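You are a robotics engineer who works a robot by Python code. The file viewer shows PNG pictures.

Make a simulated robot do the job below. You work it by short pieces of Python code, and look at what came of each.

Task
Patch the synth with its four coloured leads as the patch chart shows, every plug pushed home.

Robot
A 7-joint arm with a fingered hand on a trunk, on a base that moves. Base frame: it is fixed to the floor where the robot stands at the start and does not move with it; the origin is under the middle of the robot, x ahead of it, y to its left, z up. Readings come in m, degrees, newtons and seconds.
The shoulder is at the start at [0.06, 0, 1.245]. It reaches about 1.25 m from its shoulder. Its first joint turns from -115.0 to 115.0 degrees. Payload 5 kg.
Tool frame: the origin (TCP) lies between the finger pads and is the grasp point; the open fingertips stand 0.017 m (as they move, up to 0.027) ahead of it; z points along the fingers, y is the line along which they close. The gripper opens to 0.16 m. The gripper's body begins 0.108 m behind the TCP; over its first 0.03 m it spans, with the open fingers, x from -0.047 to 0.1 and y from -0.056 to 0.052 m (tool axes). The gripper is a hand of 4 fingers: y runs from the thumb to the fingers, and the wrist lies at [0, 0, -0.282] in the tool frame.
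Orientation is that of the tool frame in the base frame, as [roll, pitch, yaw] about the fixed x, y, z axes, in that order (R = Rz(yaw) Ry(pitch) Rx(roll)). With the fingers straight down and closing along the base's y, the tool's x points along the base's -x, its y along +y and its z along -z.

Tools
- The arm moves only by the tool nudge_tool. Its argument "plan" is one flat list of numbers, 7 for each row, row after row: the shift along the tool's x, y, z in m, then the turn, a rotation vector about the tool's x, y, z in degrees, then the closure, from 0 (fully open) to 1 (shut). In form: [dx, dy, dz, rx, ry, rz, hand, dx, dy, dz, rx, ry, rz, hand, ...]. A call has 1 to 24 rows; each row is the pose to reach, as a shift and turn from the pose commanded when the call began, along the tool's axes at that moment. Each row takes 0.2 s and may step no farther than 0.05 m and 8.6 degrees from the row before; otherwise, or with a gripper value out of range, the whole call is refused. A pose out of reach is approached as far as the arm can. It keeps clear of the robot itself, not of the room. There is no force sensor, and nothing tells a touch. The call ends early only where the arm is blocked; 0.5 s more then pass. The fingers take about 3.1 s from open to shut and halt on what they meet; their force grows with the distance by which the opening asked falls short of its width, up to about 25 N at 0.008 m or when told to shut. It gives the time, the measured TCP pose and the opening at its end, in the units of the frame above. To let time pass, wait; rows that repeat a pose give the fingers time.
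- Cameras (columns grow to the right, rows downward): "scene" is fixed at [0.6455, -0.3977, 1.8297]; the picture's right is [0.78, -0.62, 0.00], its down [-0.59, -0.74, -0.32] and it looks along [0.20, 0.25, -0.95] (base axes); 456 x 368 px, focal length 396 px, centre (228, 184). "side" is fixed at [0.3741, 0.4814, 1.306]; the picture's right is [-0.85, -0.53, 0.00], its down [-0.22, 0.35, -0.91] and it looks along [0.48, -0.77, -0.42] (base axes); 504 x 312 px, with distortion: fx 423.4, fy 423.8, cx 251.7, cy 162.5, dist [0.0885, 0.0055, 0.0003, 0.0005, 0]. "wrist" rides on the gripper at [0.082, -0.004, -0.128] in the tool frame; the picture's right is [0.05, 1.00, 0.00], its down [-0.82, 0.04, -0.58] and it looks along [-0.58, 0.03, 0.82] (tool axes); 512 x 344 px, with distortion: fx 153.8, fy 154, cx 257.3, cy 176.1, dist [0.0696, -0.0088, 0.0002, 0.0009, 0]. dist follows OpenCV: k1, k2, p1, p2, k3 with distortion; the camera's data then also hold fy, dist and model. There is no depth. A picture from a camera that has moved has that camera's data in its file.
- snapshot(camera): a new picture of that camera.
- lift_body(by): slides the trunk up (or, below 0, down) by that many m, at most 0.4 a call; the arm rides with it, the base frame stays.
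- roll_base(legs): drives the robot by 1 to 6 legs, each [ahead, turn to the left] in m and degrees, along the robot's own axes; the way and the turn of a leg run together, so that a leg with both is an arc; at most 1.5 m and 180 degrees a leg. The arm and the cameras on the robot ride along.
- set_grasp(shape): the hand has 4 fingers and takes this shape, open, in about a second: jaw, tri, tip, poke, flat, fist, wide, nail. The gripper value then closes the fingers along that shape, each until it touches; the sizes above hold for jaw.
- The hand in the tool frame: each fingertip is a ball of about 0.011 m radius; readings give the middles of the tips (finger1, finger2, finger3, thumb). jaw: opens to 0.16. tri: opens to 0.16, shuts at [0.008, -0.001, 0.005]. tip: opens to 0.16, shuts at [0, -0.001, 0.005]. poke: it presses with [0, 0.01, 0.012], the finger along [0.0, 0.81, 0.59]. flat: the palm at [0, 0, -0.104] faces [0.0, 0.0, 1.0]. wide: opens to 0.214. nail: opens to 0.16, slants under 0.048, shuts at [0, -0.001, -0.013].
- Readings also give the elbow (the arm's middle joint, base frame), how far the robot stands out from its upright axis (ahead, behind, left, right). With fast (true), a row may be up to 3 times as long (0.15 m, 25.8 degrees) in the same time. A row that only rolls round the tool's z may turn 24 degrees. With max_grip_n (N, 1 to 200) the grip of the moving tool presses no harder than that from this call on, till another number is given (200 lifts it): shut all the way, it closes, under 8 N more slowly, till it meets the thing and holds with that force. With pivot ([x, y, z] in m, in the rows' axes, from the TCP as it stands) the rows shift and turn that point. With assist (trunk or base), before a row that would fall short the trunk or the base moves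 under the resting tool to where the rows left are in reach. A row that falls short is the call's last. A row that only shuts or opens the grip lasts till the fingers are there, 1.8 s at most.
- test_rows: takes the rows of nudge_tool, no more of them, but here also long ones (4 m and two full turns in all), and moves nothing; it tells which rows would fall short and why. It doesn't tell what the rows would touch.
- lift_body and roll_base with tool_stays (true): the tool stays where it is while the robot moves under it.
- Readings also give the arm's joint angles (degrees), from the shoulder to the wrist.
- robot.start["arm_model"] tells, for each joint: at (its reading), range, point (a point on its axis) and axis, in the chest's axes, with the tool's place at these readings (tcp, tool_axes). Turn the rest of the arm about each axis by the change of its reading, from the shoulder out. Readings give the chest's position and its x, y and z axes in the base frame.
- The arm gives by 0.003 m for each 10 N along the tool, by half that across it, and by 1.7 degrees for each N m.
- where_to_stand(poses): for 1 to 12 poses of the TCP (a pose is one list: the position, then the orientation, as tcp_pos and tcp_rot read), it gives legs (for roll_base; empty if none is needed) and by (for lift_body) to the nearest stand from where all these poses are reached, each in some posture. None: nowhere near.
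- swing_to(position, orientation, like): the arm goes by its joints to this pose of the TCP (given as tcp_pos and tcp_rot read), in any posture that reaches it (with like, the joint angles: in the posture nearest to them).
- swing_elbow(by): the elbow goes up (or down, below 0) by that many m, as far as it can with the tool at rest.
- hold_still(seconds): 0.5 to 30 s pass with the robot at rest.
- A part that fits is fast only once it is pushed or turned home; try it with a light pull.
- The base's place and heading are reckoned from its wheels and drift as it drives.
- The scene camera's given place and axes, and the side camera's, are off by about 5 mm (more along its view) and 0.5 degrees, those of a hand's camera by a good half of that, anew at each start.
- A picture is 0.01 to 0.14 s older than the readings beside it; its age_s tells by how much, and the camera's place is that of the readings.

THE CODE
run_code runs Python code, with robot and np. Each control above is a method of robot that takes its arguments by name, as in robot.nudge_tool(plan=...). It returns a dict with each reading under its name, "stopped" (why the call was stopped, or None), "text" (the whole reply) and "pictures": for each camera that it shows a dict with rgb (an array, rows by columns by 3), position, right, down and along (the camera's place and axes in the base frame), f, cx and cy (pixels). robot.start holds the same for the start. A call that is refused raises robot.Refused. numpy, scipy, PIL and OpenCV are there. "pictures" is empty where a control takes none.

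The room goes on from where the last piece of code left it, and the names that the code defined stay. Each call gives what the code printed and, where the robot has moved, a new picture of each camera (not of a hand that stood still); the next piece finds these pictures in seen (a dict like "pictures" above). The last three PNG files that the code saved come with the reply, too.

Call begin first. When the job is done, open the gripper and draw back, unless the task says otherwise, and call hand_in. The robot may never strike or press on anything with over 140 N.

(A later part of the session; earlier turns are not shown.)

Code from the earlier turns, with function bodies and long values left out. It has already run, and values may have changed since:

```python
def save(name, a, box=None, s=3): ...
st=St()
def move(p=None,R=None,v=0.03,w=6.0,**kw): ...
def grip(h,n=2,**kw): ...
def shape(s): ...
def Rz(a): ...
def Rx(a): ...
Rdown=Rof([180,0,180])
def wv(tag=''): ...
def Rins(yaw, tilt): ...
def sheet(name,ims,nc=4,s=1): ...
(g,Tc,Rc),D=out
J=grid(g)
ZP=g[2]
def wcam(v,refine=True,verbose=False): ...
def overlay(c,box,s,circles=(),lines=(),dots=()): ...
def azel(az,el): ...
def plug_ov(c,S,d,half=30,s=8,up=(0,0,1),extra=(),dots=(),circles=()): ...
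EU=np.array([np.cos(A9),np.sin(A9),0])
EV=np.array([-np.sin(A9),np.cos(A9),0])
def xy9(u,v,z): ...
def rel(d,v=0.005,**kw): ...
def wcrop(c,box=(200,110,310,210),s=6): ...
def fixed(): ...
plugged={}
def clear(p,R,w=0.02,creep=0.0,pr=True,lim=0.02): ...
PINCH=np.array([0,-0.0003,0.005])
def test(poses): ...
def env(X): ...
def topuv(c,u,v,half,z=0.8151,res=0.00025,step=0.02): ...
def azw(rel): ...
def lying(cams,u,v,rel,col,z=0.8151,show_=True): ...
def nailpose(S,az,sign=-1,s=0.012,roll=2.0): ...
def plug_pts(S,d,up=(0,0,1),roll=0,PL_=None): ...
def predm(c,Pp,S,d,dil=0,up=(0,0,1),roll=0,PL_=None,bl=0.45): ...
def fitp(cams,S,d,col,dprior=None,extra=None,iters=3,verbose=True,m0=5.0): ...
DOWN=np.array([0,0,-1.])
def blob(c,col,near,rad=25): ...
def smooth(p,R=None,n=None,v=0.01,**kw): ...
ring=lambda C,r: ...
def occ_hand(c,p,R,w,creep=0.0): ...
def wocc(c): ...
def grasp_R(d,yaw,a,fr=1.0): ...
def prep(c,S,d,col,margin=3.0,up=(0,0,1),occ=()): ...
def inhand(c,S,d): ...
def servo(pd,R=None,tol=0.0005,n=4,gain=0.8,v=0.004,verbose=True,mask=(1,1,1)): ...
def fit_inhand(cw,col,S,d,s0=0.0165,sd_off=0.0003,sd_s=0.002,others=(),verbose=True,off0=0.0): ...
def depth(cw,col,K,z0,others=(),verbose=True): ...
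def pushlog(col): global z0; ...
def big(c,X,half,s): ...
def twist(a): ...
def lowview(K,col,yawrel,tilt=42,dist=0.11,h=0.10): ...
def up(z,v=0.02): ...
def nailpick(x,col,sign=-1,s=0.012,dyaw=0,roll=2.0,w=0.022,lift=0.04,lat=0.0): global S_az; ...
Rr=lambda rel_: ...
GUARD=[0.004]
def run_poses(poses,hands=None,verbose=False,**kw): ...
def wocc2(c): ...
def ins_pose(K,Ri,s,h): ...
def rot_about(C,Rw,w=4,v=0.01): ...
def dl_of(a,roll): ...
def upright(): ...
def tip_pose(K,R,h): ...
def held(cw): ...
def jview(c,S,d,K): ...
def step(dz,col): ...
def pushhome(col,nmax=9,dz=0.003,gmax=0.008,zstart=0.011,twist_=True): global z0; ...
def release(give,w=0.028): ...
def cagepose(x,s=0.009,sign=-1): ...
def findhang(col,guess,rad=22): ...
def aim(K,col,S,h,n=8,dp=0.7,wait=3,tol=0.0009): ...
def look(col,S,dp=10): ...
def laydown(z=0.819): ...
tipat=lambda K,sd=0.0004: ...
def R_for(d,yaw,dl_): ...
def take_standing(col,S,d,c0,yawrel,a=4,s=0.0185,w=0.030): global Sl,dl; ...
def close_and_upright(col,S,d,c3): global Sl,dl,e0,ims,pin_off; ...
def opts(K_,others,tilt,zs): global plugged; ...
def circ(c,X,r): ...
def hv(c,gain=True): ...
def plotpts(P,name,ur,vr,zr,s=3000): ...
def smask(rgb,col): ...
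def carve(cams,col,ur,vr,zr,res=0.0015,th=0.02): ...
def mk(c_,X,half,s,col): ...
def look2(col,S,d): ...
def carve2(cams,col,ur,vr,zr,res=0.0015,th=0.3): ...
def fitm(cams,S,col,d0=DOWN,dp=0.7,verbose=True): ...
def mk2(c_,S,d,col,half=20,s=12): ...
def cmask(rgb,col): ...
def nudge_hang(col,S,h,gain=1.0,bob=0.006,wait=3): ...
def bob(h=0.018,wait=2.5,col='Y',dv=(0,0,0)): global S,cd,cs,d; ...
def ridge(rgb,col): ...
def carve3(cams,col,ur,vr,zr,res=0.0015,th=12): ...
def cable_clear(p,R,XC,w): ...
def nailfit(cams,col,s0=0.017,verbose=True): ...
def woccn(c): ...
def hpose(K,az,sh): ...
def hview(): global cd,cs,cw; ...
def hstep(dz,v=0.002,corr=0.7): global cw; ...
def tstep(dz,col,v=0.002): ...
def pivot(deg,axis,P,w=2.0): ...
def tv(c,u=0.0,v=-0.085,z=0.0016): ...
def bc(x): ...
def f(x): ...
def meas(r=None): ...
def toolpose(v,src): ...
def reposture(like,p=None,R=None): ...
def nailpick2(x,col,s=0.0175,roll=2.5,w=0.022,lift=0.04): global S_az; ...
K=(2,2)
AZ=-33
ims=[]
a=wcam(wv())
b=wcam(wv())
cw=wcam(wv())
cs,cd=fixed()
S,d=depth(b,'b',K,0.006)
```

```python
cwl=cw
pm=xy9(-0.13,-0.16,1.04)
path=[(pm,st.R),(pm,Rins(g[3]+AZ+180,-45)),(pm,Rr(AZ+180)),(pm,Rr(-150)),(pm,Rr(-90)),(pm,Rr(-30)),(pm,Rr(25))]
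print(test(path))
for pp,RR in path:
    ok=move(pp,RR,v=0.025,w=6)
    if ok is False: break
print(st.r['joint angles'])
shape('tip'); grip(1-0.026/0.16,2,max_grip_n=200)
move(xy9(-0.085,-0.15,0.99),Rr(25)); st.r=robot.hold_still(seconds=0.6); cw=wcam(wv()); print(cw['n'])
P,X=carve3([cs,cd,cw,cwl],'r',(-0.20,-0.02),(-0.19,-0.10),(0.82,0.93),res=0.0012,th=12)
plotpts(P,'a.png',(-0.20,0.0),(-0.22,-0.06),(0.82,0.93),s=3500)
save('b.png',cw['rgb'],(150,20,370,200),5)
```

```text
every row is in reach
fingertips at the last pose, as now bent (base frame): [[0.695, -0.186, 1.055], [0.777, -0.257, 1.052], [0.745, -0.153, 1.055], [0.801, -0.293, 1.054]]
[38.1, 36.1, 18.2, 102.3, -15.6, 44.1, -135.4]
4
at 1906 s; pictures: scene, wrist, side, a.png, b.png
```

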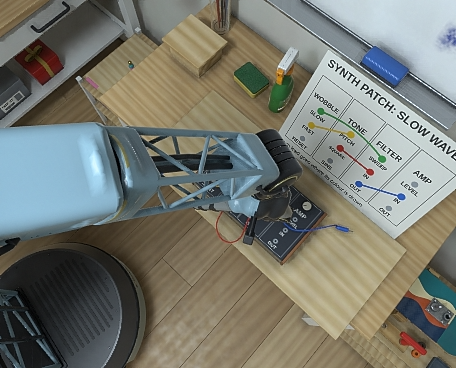

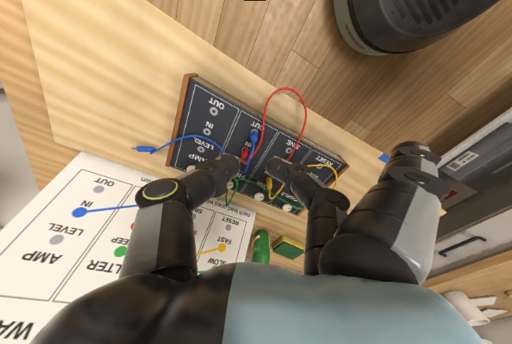

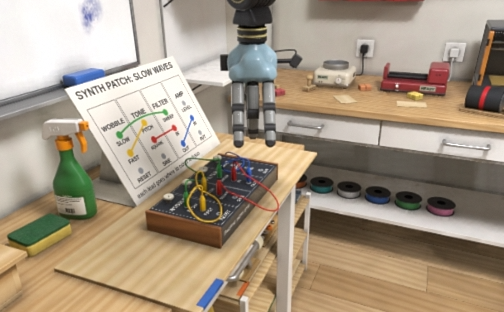

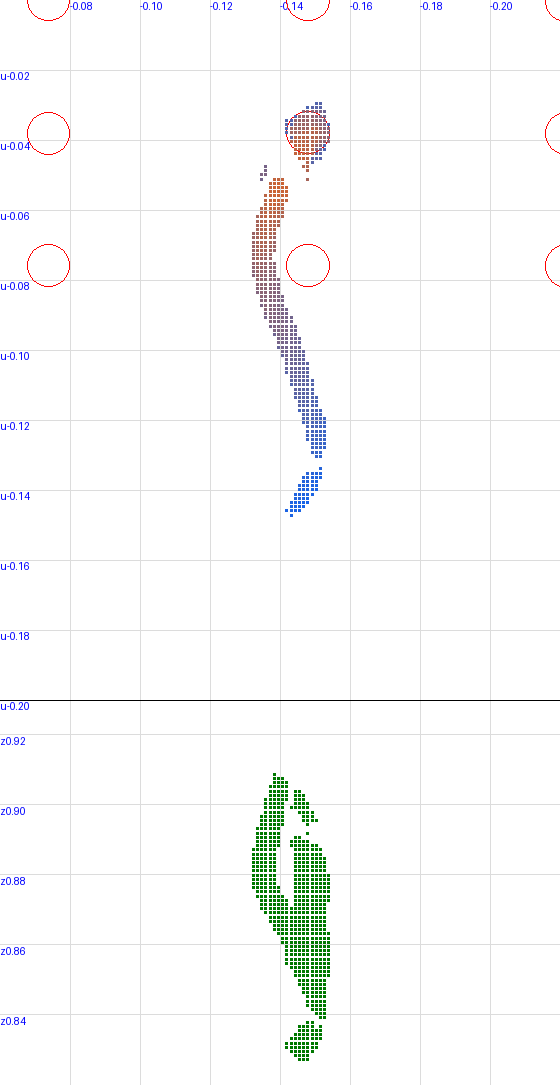

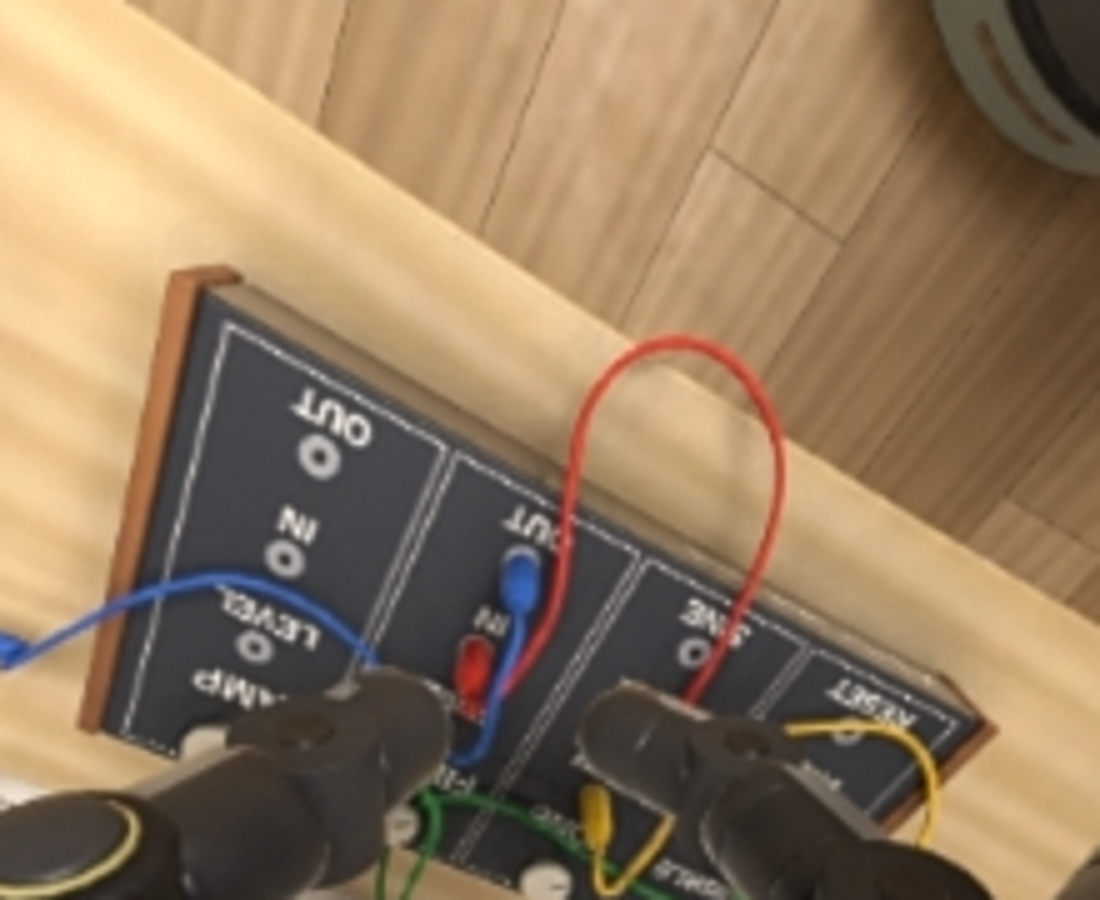

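```python
Ri=R_for(DOWN,g[3]+40,dl_of(3,-4))
for sh,w,cr in((0.006,0.026,0),(0,0.008,1)):
    p=J[K]+[0,0,sh+0.0185]-Ri@(PINCH+[0,0.0005,0]); clear(p,Ri,w,cr)
p=J[K]+[0,0,0.006+0.018]-Ri@(PINCH+[0,0.0005,0])
move(p+[0,0,0.075],Ri,v=0.02); move(p+[0,0,0.04],Ri,v=0.01); cw=servo(p+[0,0,0.04]); print(st.r['joint angles'])
ims=[]
for dz in (0.014,0.014,0.012):
    rel([0,0,-dz],0.005); st.r=robot.hold_still(seconds=0.5); cw=wcam(wv()); ims.append(np.clip(overlay(cw,(205,110,315,200),6)*1.3,0,255).astype(np.uint8))
cw=servo(p); ims.append(np.clip(overlay(cw,(205,110,315,200),6)*1.3,0,255).astype(np.uint8))
S,d=depth(wocc(cw),'b',K,0.006); print('shoulder',(S[2]-ZP)*1000)
sheet('a.png',ims,2,1)
```

```text
{'thumbtip': (8.4, 'plugs'), 'fingtip': (14.8, 'synth'), 'thumb': (13.4, 'plugs')}
{'thumbtip': (6.0, 'synth'), 'fingtip': (8.2, 'synth'), 'thumb': (9.4, 'plugs'), 'idle3': (18.5, 'synth')}
servo 3 left [ 0.19 -0.34 -0.77] n 3
[37.9, 50.9, 21.6, 93.5, -19.0, 42.4, -147.4]
servo 2 left [ 0.01 -0.16 -0.16] n 3
shoulder 6.293475010315075
at 1919 s; pictures: scene, wrist, side, a.png
```

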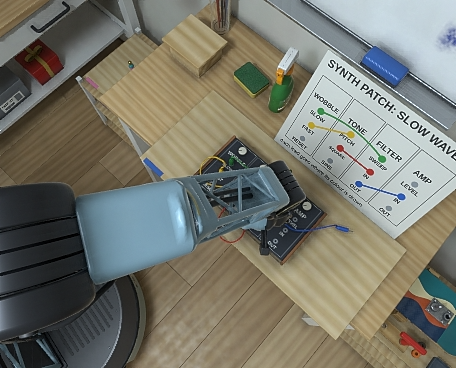

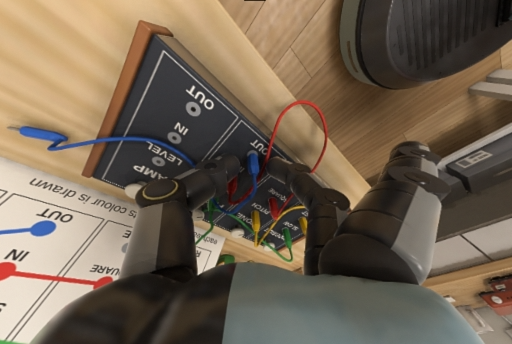

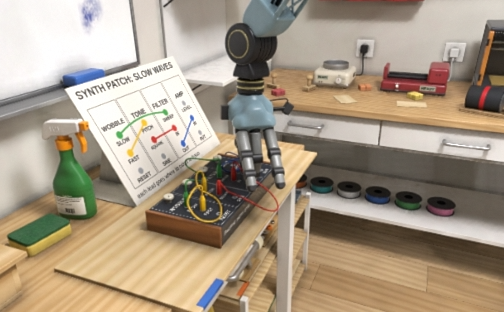

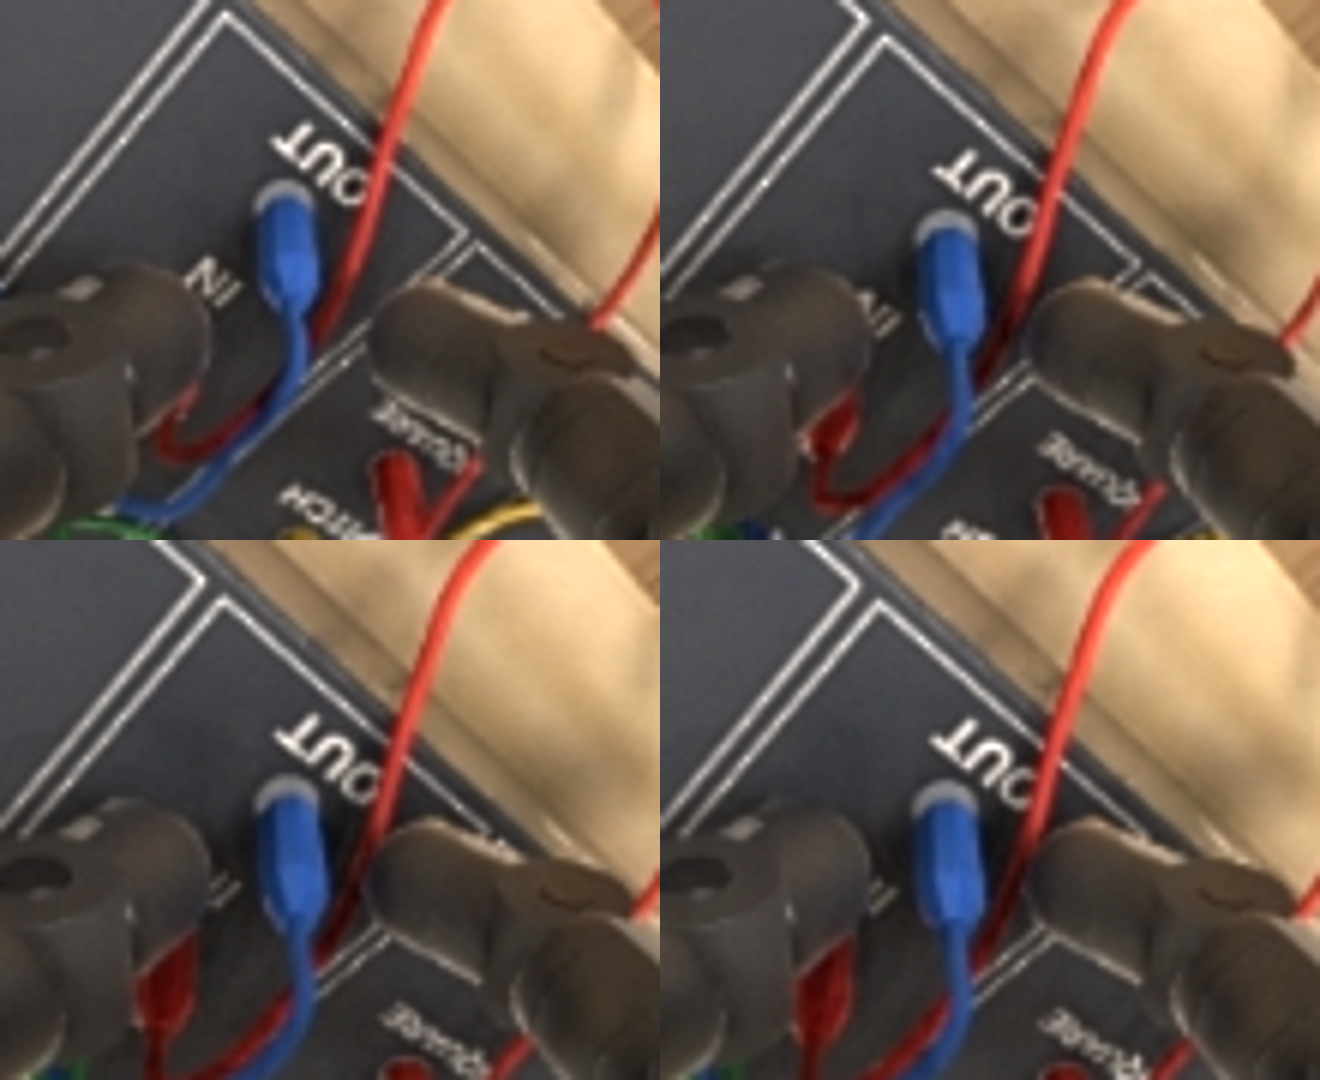

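```python
ims=[]
def cr(): 
    global cw
    st.r=robot.hold_still(seconds=0.5); cw=wcam(wv()); ims.append(np.clip(overlay(cw,(220,125,295,200),8)*1.5,0,255).astype(np.uint8)); print(st.r['gripper_width'])
rel([0,0,0.013],0.005); grip(1-0.0135/0.16,2); cr()
rel([0,0,-0.007],0.003); cr()
rel([0,0,-0.006],0.003); cw=servo(p); cr()
sheet('a.png',ims,3,1)
```

```text
0.013
0.013
servo 1 left [-0.36  0.11  0.07] n 3
0.013
at 1926 s; pictures: scene, wrist, side, a.png
```

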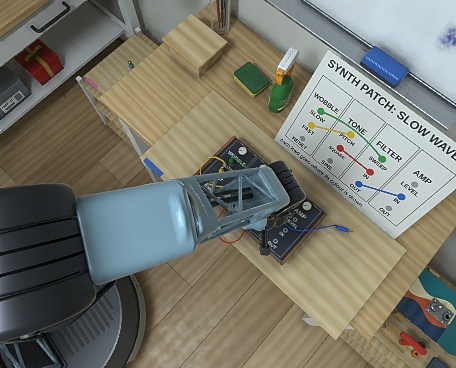

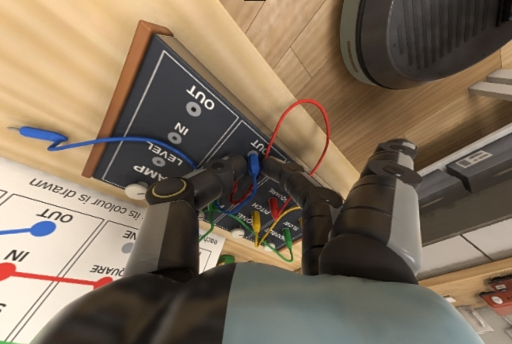

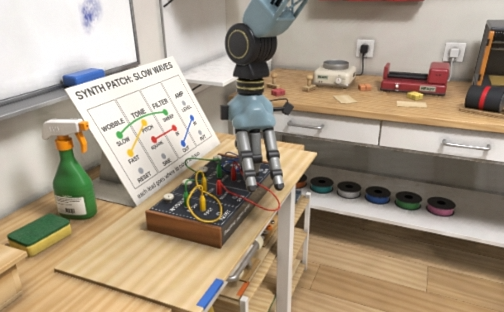

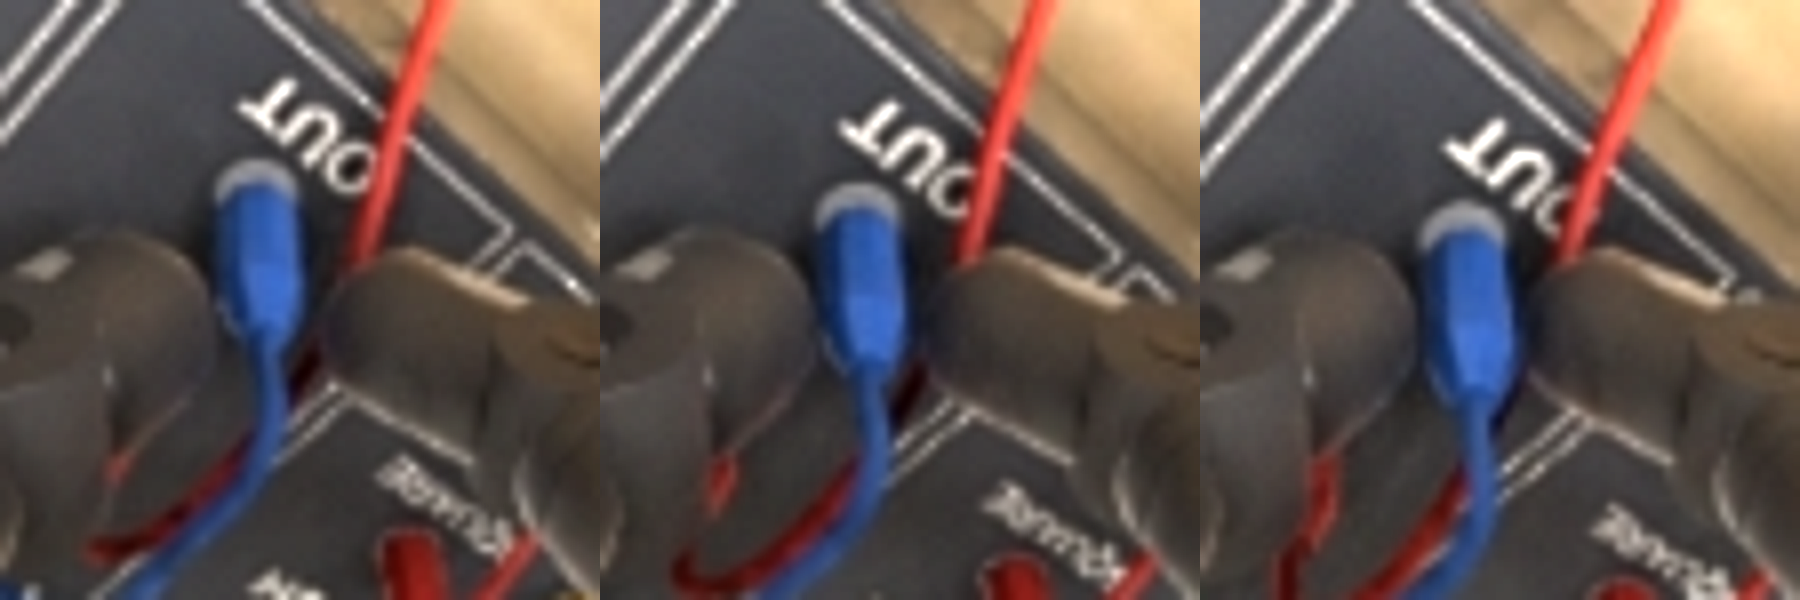

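```python
e0=cw['tool'][0]-st.p
grip(1.0,1,max_grip_n=7); print(st.r['gripper_width']); grip(1.0,2,max_grip_n=22); print(st.r['gripper_width'])
pin_off=-(st.R@[0,0.0005,0])*[1,1,0]; ims=[]
cw,give=pushhome('b',gmax=0.0075,zstart=0.0062,dz=0.0025)
sheet('a.png',ims,4,1)
```

```text
0.0069
0.0052
give -0.5 pinch uvz [ 0.6 -0.4 23.3] shoulder 6.3 w 0.0052 n 3
give 1.2 pinch uvz [-0.1 -0.5 22.5] shoulder 5.1 w 0.0052 n 3
give 3.6 pinch uvz [-0.1 -0.5 22.3] shoulder 5.4 w 0.0052 n 3
give 4.5 pinch uvz [ 0.6 -0.8 20.8] shoulder 4.1 w 0.0052 n 3
give 3.4 pinch uvz [ 0.8 -0.4 17.2] shoulder 1.0 w 0.0052 n 3
give 5.3 pinch uvz [ 0.7 -0.4 16.5] shoulder 0.6 w 0.0055 n 3
at 1934 s; pictures: scene, wrist, side, a.png
```

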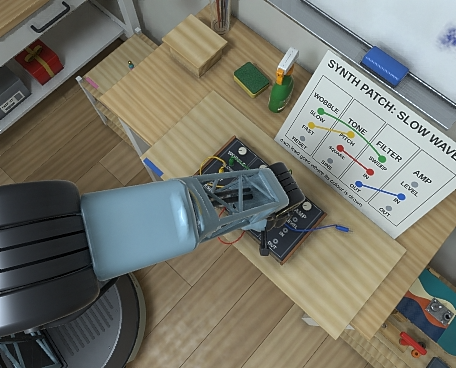

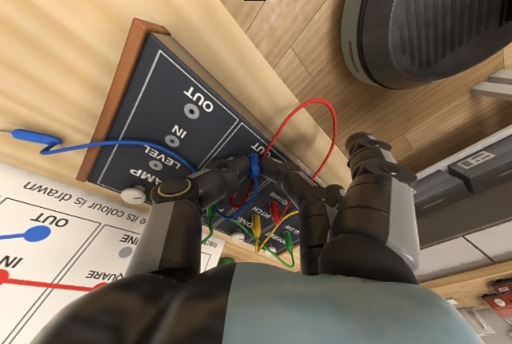

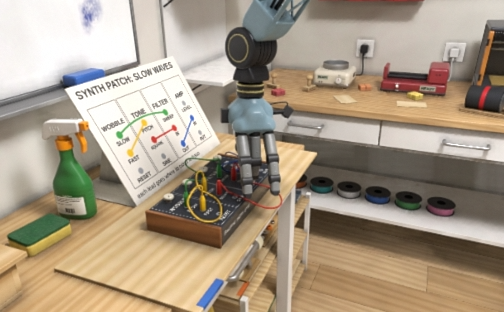

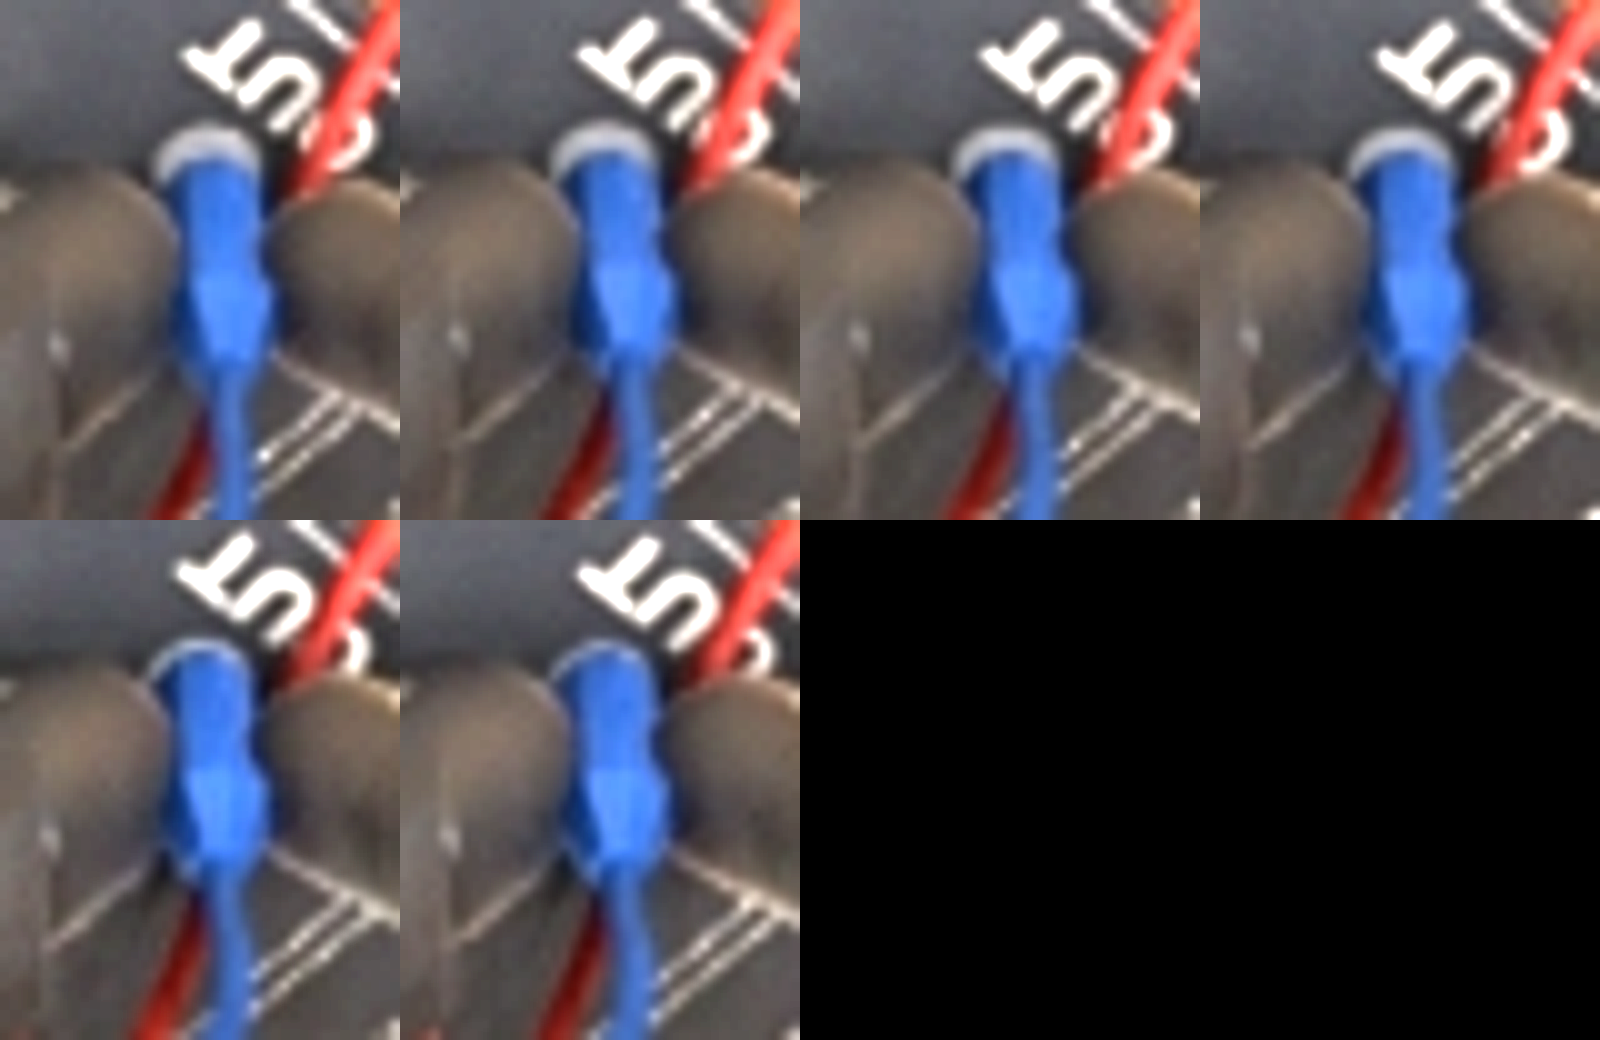

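```python
ims=[]
rel([0,0,-0.0015],0.003); cw,give=pushhome('b',nmax=1,zstart=0.001)
release(give,w=0.024); plugged[K]='b'
rel([0,0,0.03],0.005); cA=wocc(wcam(wv())); S,d=depth(cA,'b',K,0.001); print('shoulder',(S[2]-ZP)*1000); rel([0,0,0.08],0.012)
ims.append(jview(cA,S,d,K)[520:]); sheet('a.png',ims,2,1)
cs,cd=fixed()
xA=lying([cs],0.082,-0.342,-65,'b')
S_az=xA[3]
for sgn in (-1,1):
    p,R=nailpose(xA[:3],xA[3],sgn,0.0175,2.5); print(sgn); clear(p,R,0.022,0,lim=0.04); clear(p,R,0.008,1,lim=0.04)
save('b.png',topuv(cs,0.03,-0.30,0.13,res=0.0003),None,1)
```

```text
give 6.4 pinch uvz [ 0.8 -0.3 16.2] shoulder 0.4 w 0.0058 n 3
shoulder 1.1997367475006238
b S [ 1.0253 -0.4227  0.8151] az,el,dil [-55.7313  -0.0039  -0.2583] [] rms 0.092
   uv [ 0.0838 -0.3405  0.8151] rel -64.21294128085978
-1
{'thumbtip': (-13.0, 'board'), 'fingtip': (-10.9, 'board'), 'thumb': (-2.9, 'board'), 'fing': (-2.2, 'board'), 'idle1': (-20.6, 'chart'), 'idle3': (-42.8, 'chart')}
{'thumbtip': (-13.3, 'board'), 'fingtip': (-11.0, 'bench'), 'thumb': (-2.6, 'board'), 'fing': (-2.5, 'board'), 'idle1': (-10.5, 'board'), 'idle3': (-26.6, 'chart')}
1
{'thumbtip': (-13.0, 'board'), 'fingtip': (-10.9, 'board'), 'thumb': (-2.9, 'board'), 'fing': (-2.2, 'board'), 'idle1': (8.8, 'board'), 'idle3': (8.8, 'board')}
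{'thumbtip': (-13.3, 'board'), 'fingtip': (-11.0, 'bench'), 'thumb': (-2.6, 'board'), 'fing': (-2.5, 'board'), 'idle1': (-10.5, 'board'), 'idle3': (-10.5, 'board')}
at 1940 s; pictures: scene, wrist, side, a.png, b.png
```

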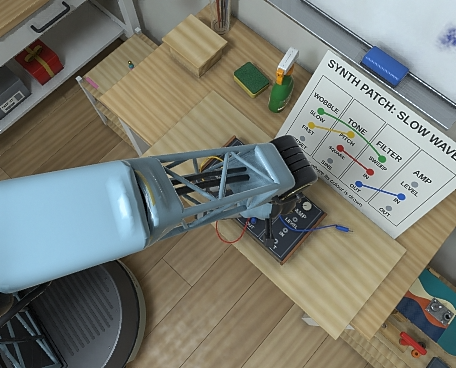

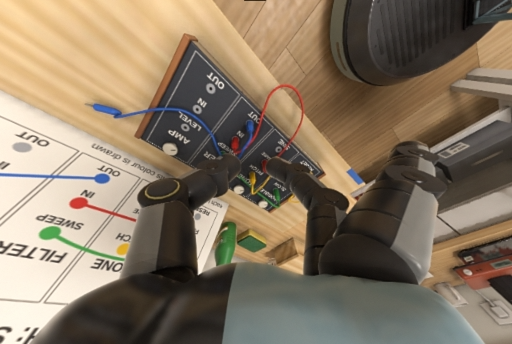

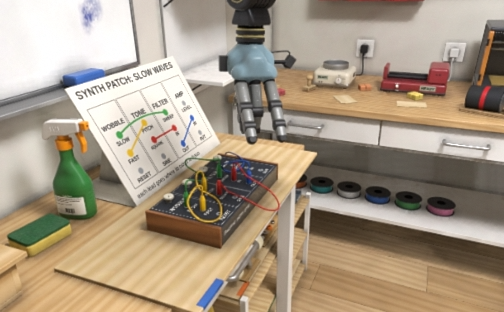

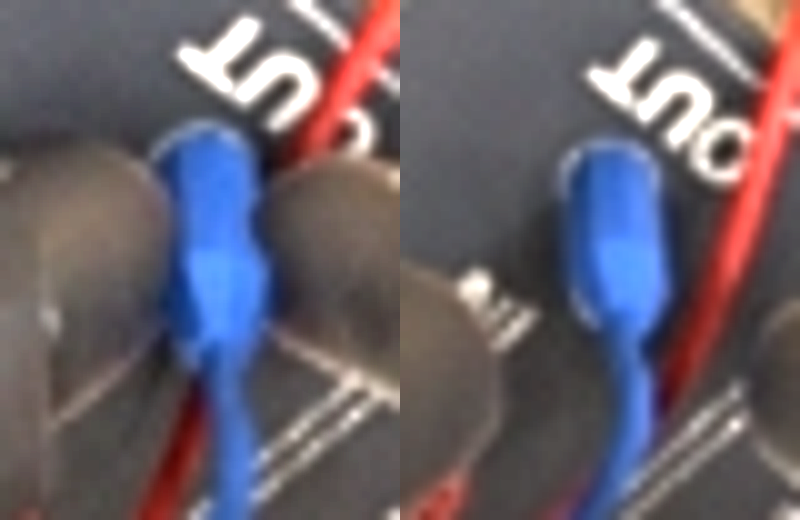

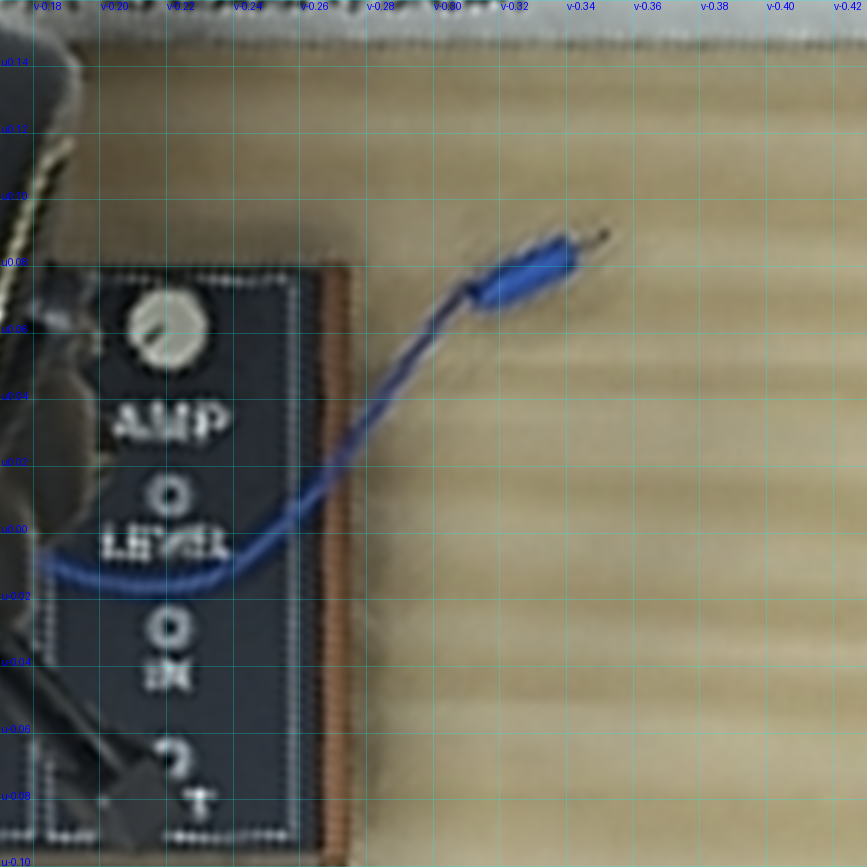

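```python
S_az=xA[3]; p,R=nailpose(xA[:3],xA[3],1,0.014,-2.5)
print('idle side lifts by',(R@np.array([0,0.11,0]))[2])
pm=xy9(-0.03,-0.30,1.02)
path=[(pm,Rr(-20)),(pm,Rr(-90)),(pm,Rr(-160)),(pm,Rr(-230)),(p+[0,0,0.13],R),(p,R)]
print(test(path))
rel([0,0,0.04],0.02)
for pp,RR in path[:-1]:
    ok=move(pp,RR,v=0.025,w=7)
    if ok is False: break
print(st.r['joint angles'])
shape('nail'); grip(1-0.022/0.16,2,max_grip_n=200)
move(p+[0,0,0.07],R,v=0.012); st.r=robot.hold_still(seconds=0.6); cw=woccn(wcam(wv())); print(cw['n'])
SA,dA=fitp([cw,cs],xA[:3],azel(xA[3],0),'b'); print('el',np.degrees(np.arcsin(dA[2])),'rel',np.degrees(np.arctan2(dA@EV,dA@EU)))
save('a.png',plug_ov(cw,SA,dA,40,8),None,1)
```

```text
idle side lifts by -0.004798132610186946
would fall short: row 3, 4, 5, 6 (row 3: joint 7 at its end (1 is at the shoulder); short by 0.001 m and 119.0 degrees; another posture of the arm reaches the last pose; with assist the robot looks for a place from which the rows are in reach)
fingertips at the last pose, as now bent (base frame): [[0.933, -0.504, 0.818], [1.0, -0.422, 0.802], [0.898, -0.455, 0.819], [1.04, -0.395, 0.806]]
[14.4, 75.1, -37.7, 42.9, 41.2, 69.9, 104.3]
3
b S [ 1.0254 -0.4208  0.8089] uv [ 0.0843 -0.3385  0.8089] d [ 0.5651 -0.7547 -0.3335] dil [-1.05 -0.17] rms 0.209
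el -19.47991094139848 rel -61.656765940182375
at 1959 s; pictures: scene, wrist, side, a.png
```

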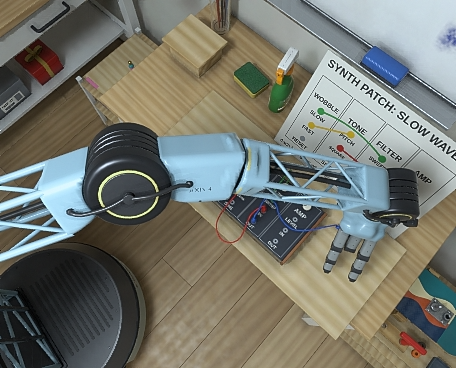

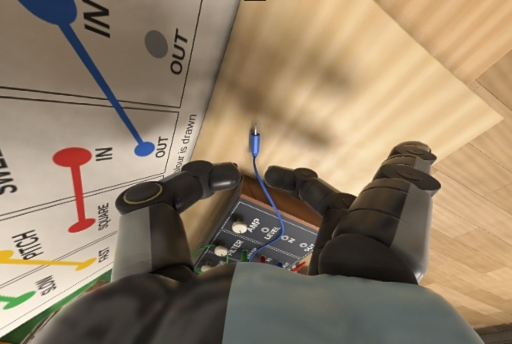

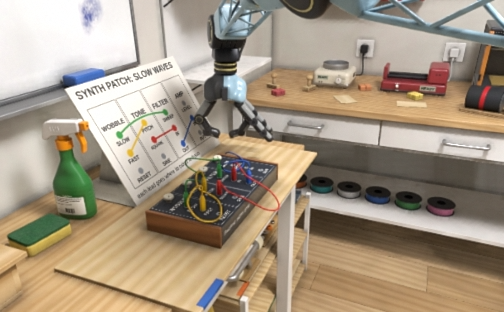

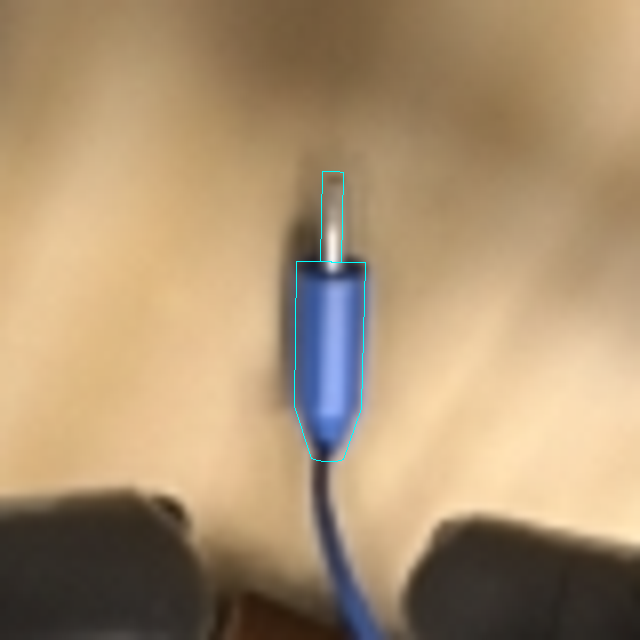

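```python
x2=lying([cw],0.0838,-0.3405,-64,'b')
x=xA.copy(); x[:2]=0.5*(xA[:2]+x2[:2]); S_az=x[3]
p,R=nailpose(x[:3],x[3],1,0.014,2.5); print('idle side lifts by',(R@np.array([0,0.11,0]))[2]); clear(p+[0,0,0.016],R,0.022,0,lim=0.04)
move(p+[0,0,0.06],R); move(p+[0,0,0.02],R,v=0.01); st.r=robot.hold_still(seconds=0.6); c=woccn(wcam(wv())); err=c['tool'][0]-st.p; print(err*1000,c['n'])
save('b.png',plug_ov(c,x[:3],azel(x[3],0),40,8),None,1)
```

```text
b S [ 1.0252 -0.421   0.8151] az,el,dil [-54.5458   0.0513  -1.0204] [] rms 0.234
   uv [ 0.084  -0.3388  0.8151] rel -63.027376609000626
idle side lifts by 0.004798132610186974
{'thumbtip': (-1.6, 'board'), 'fingtip': (0.3, 'board'), 'thumb': (13.1, 'board'), 'fing': (13.8, 'board'), 'idle1': (24.8, 'board'), 'idle3': (24.8, 'board')}
[-1.5747 -0.8123 -1.1648] 2
at 1962 s; pictures: scene, wrist, side, b.png
```

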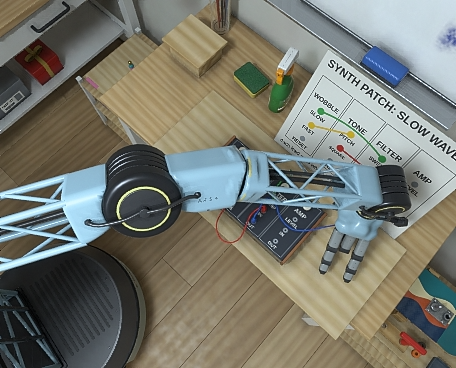

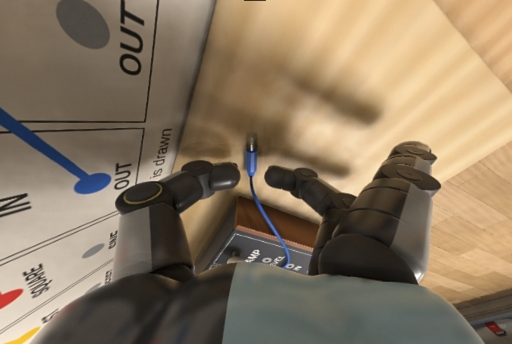

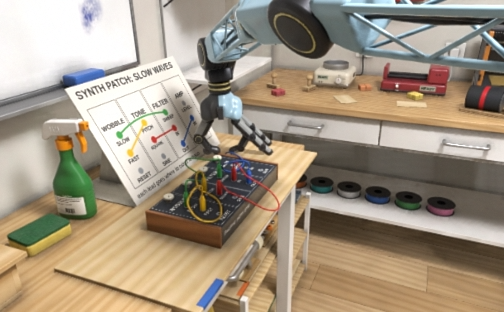

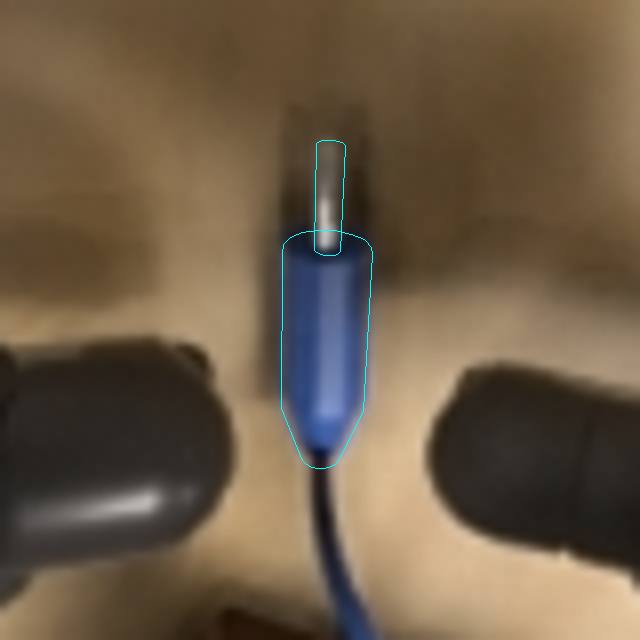

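```python
GUARD[0]=None
err[2]*=0.6
move(p-err,R,v=0.004); c1=wcam(wv()); print('down',(c1['tool'][0]-p)*1000)
grip(1.0,1,max_grip_n=5); print(st.r['gripper_width'],st.r['fingertips'])
rel([0,0,0.025],0.008); st.r=robot.hold_still(seconds=0.5); print(st.r['gripper_width'],st.r['fingertips']); c2=wcam(wv())
ok=st.r['gripper_width']>0.0015
if ok:
    Rn=Rz(g[3]-98+180)@Rx(6)@Rdown
    move(xy9(-0.005,-0.345,st.p[2]),Rn,v=0.01,w=4); c3=wcam(wv()); print(st.r['joint angles'])
sheet('a.png',[wcrop(cc,(200,120,310,220),5) for cc in (c1,c2,c3)],3)
```

```text
down [ 2.2087  0.7323 -0.558 ]
0.0049 [[0.03, 0.1141, -0.0065], [-0.0002, 0.0118, -0.0118], [-0.0306, 0.1127, -0.0055], [-0.0002, -0.0161, -0.0137]]
0.004 [[0.0299, 0.1012, 0.0023], [-0.0002, 0.0118, -0.0118], [-0.0298, 0.101, 0.003], [-0.0002, -0.0161, -0.0137]]
[13.6, 79.8, -41.7, 49.5, 42.0, 67.7, 133.9]
at 1969 s; pictures: scene, wrist, side, a.png
```

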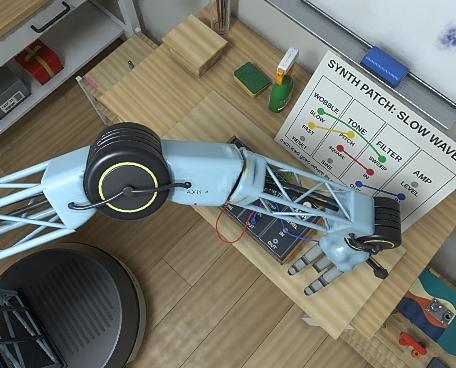

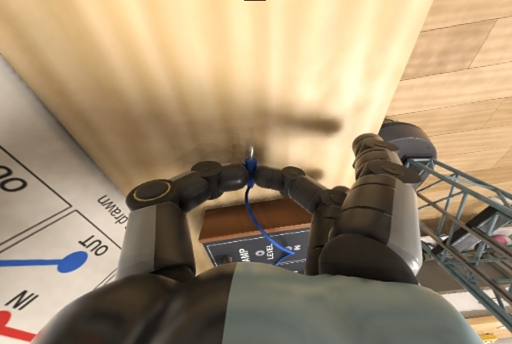

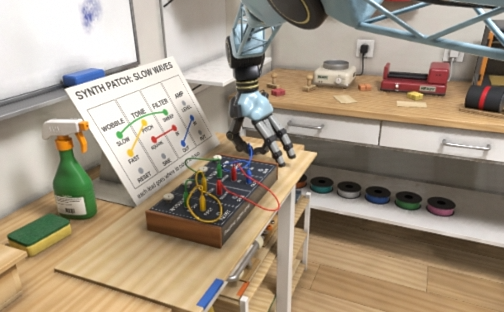

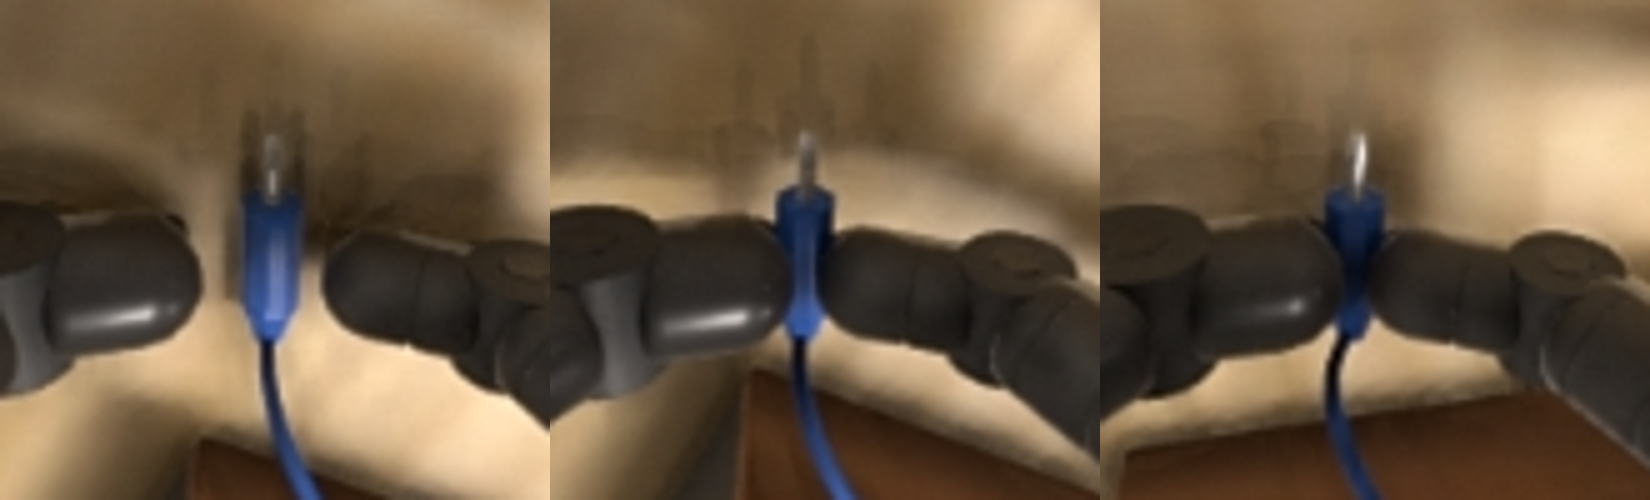

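```python
move(np.r_[st.p[:2],0.8138],v=0.005); grip(1-0.024/0.16,2,max_grip_n=200); st.r=robot.hold_still(seconds=0.5); c1=wcam(wv())
rel([0,0,0.03],0.006); c2=wcam(wv()); rel([0,0,0.09],0.02); GUARD[0]=0.004
for yw in (-220,-160,-100):
    move(xy9(-0.01,-0.345,0.95),Rr(yw),v=0.02,w=7)
st.r=robot.hold_still(seconds=0.6); cw=woccn(wcam(wv())); print(cw['n'],st.r['joint angles'])
save('a.png',topuv(cw,-0.0,-0.31,0.11,res=0.00025),None,1)
```

```text
2 [26.4, 61.2, -8.1, 61.1, 8.2, 58.1, -33.2]
at 1983 s; pictures: scene, wrist, side, a.png
```

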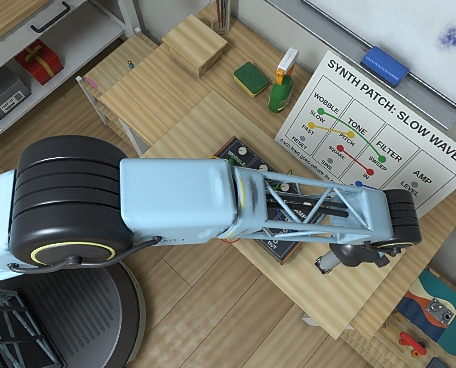

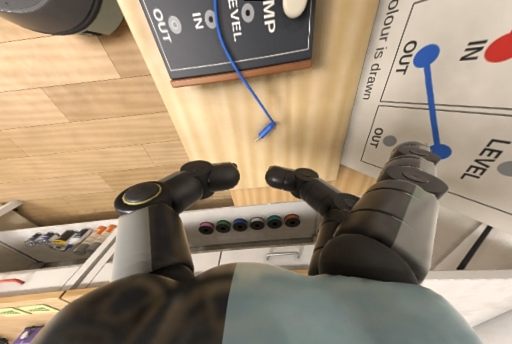

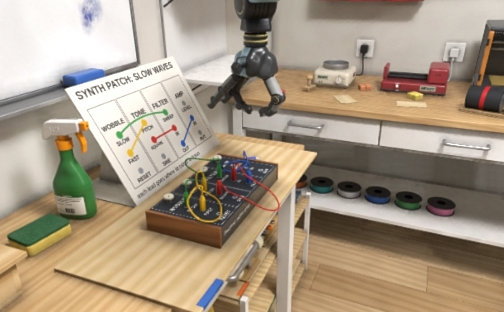

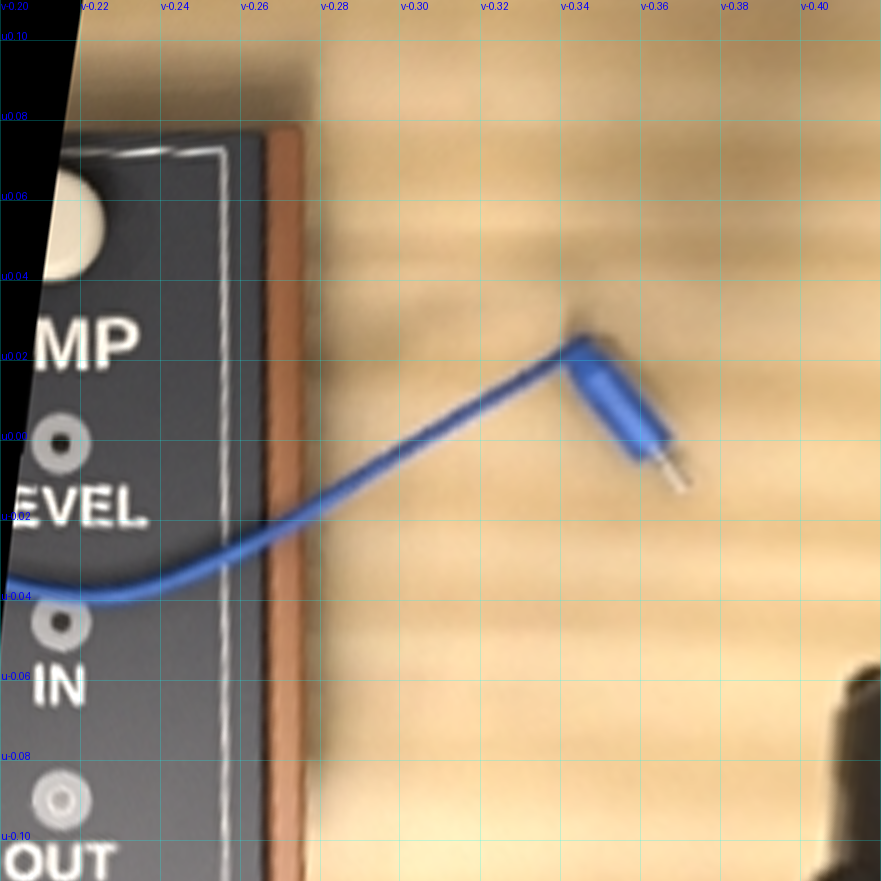

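```python
cwa=cw
xA=lying([cwa],-0.002,-0.363,-142,'b'); S_az=xA[3]
p,R=nailpose(xA[:3],xA[3],-1,0.0175,2.5); clear(p+[0,0,0.016],R,0.022,0,lim=0.04)
move(p+[0,0,0.13],R); move(p+[0,0,0.06],R,v=0.012); st.r=robot.hold_still(seconds=0.6); cwb=woccn(wcam(wv())); cs,cd=fixed()
x2=lying([cwb],-0.002,-0.363,-142,'b')
SA,dA=fitp([cwa,cwb,cd],xA[:3],azel(xA[3],0),'b'); print('el',np.degrees(np.arcsin(dA[2])),'rel',np.degrees(np.arctan2(dA@EV,dA@EU)))
save('a.png',np.concatenate([plug_ov(c,x2[:3],azel(x2[3],0),30,8) for c in (cwa,cwb,cd)],1),None,1)
```

```text
b S [ 0.9442 -0.4574  0.8151] az,el,dil [-132.8597    0.0018   -0.8476] [] rms 0.151
   uv [-0.0015 -0.3628  0.8151] rel -141.34130859744235
{'thumbtip': (-1.6, 'board'), 'fingtip': (0.3, 'board'), 'thumb': (13.1, 'board'), 'fing': (13.8, 'board'), 'idle1': (24.8, 'board'), 'idle3': (24.8, 'board')}
b S [ 0.9437 -0.4581  0.8151] az,el,dil [-132.7221   -0.0428   -0.7659] [] rms 0.203
   uv [-0.0021 -0.3634  0.8151] rel -141.2037299403628
b S [ 0.9443 -0.4575  0.8142] uv [-0.0014 -0.3629  0.8142] d [-0.6646 -0.7397 -0.1057] dil [-0.86 -0.66 -1.91] rms 0.229
el -6.067269012071132 rel -140.42138243913232
at 1987 s; pictures: scene, wrist, side, a.png
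```

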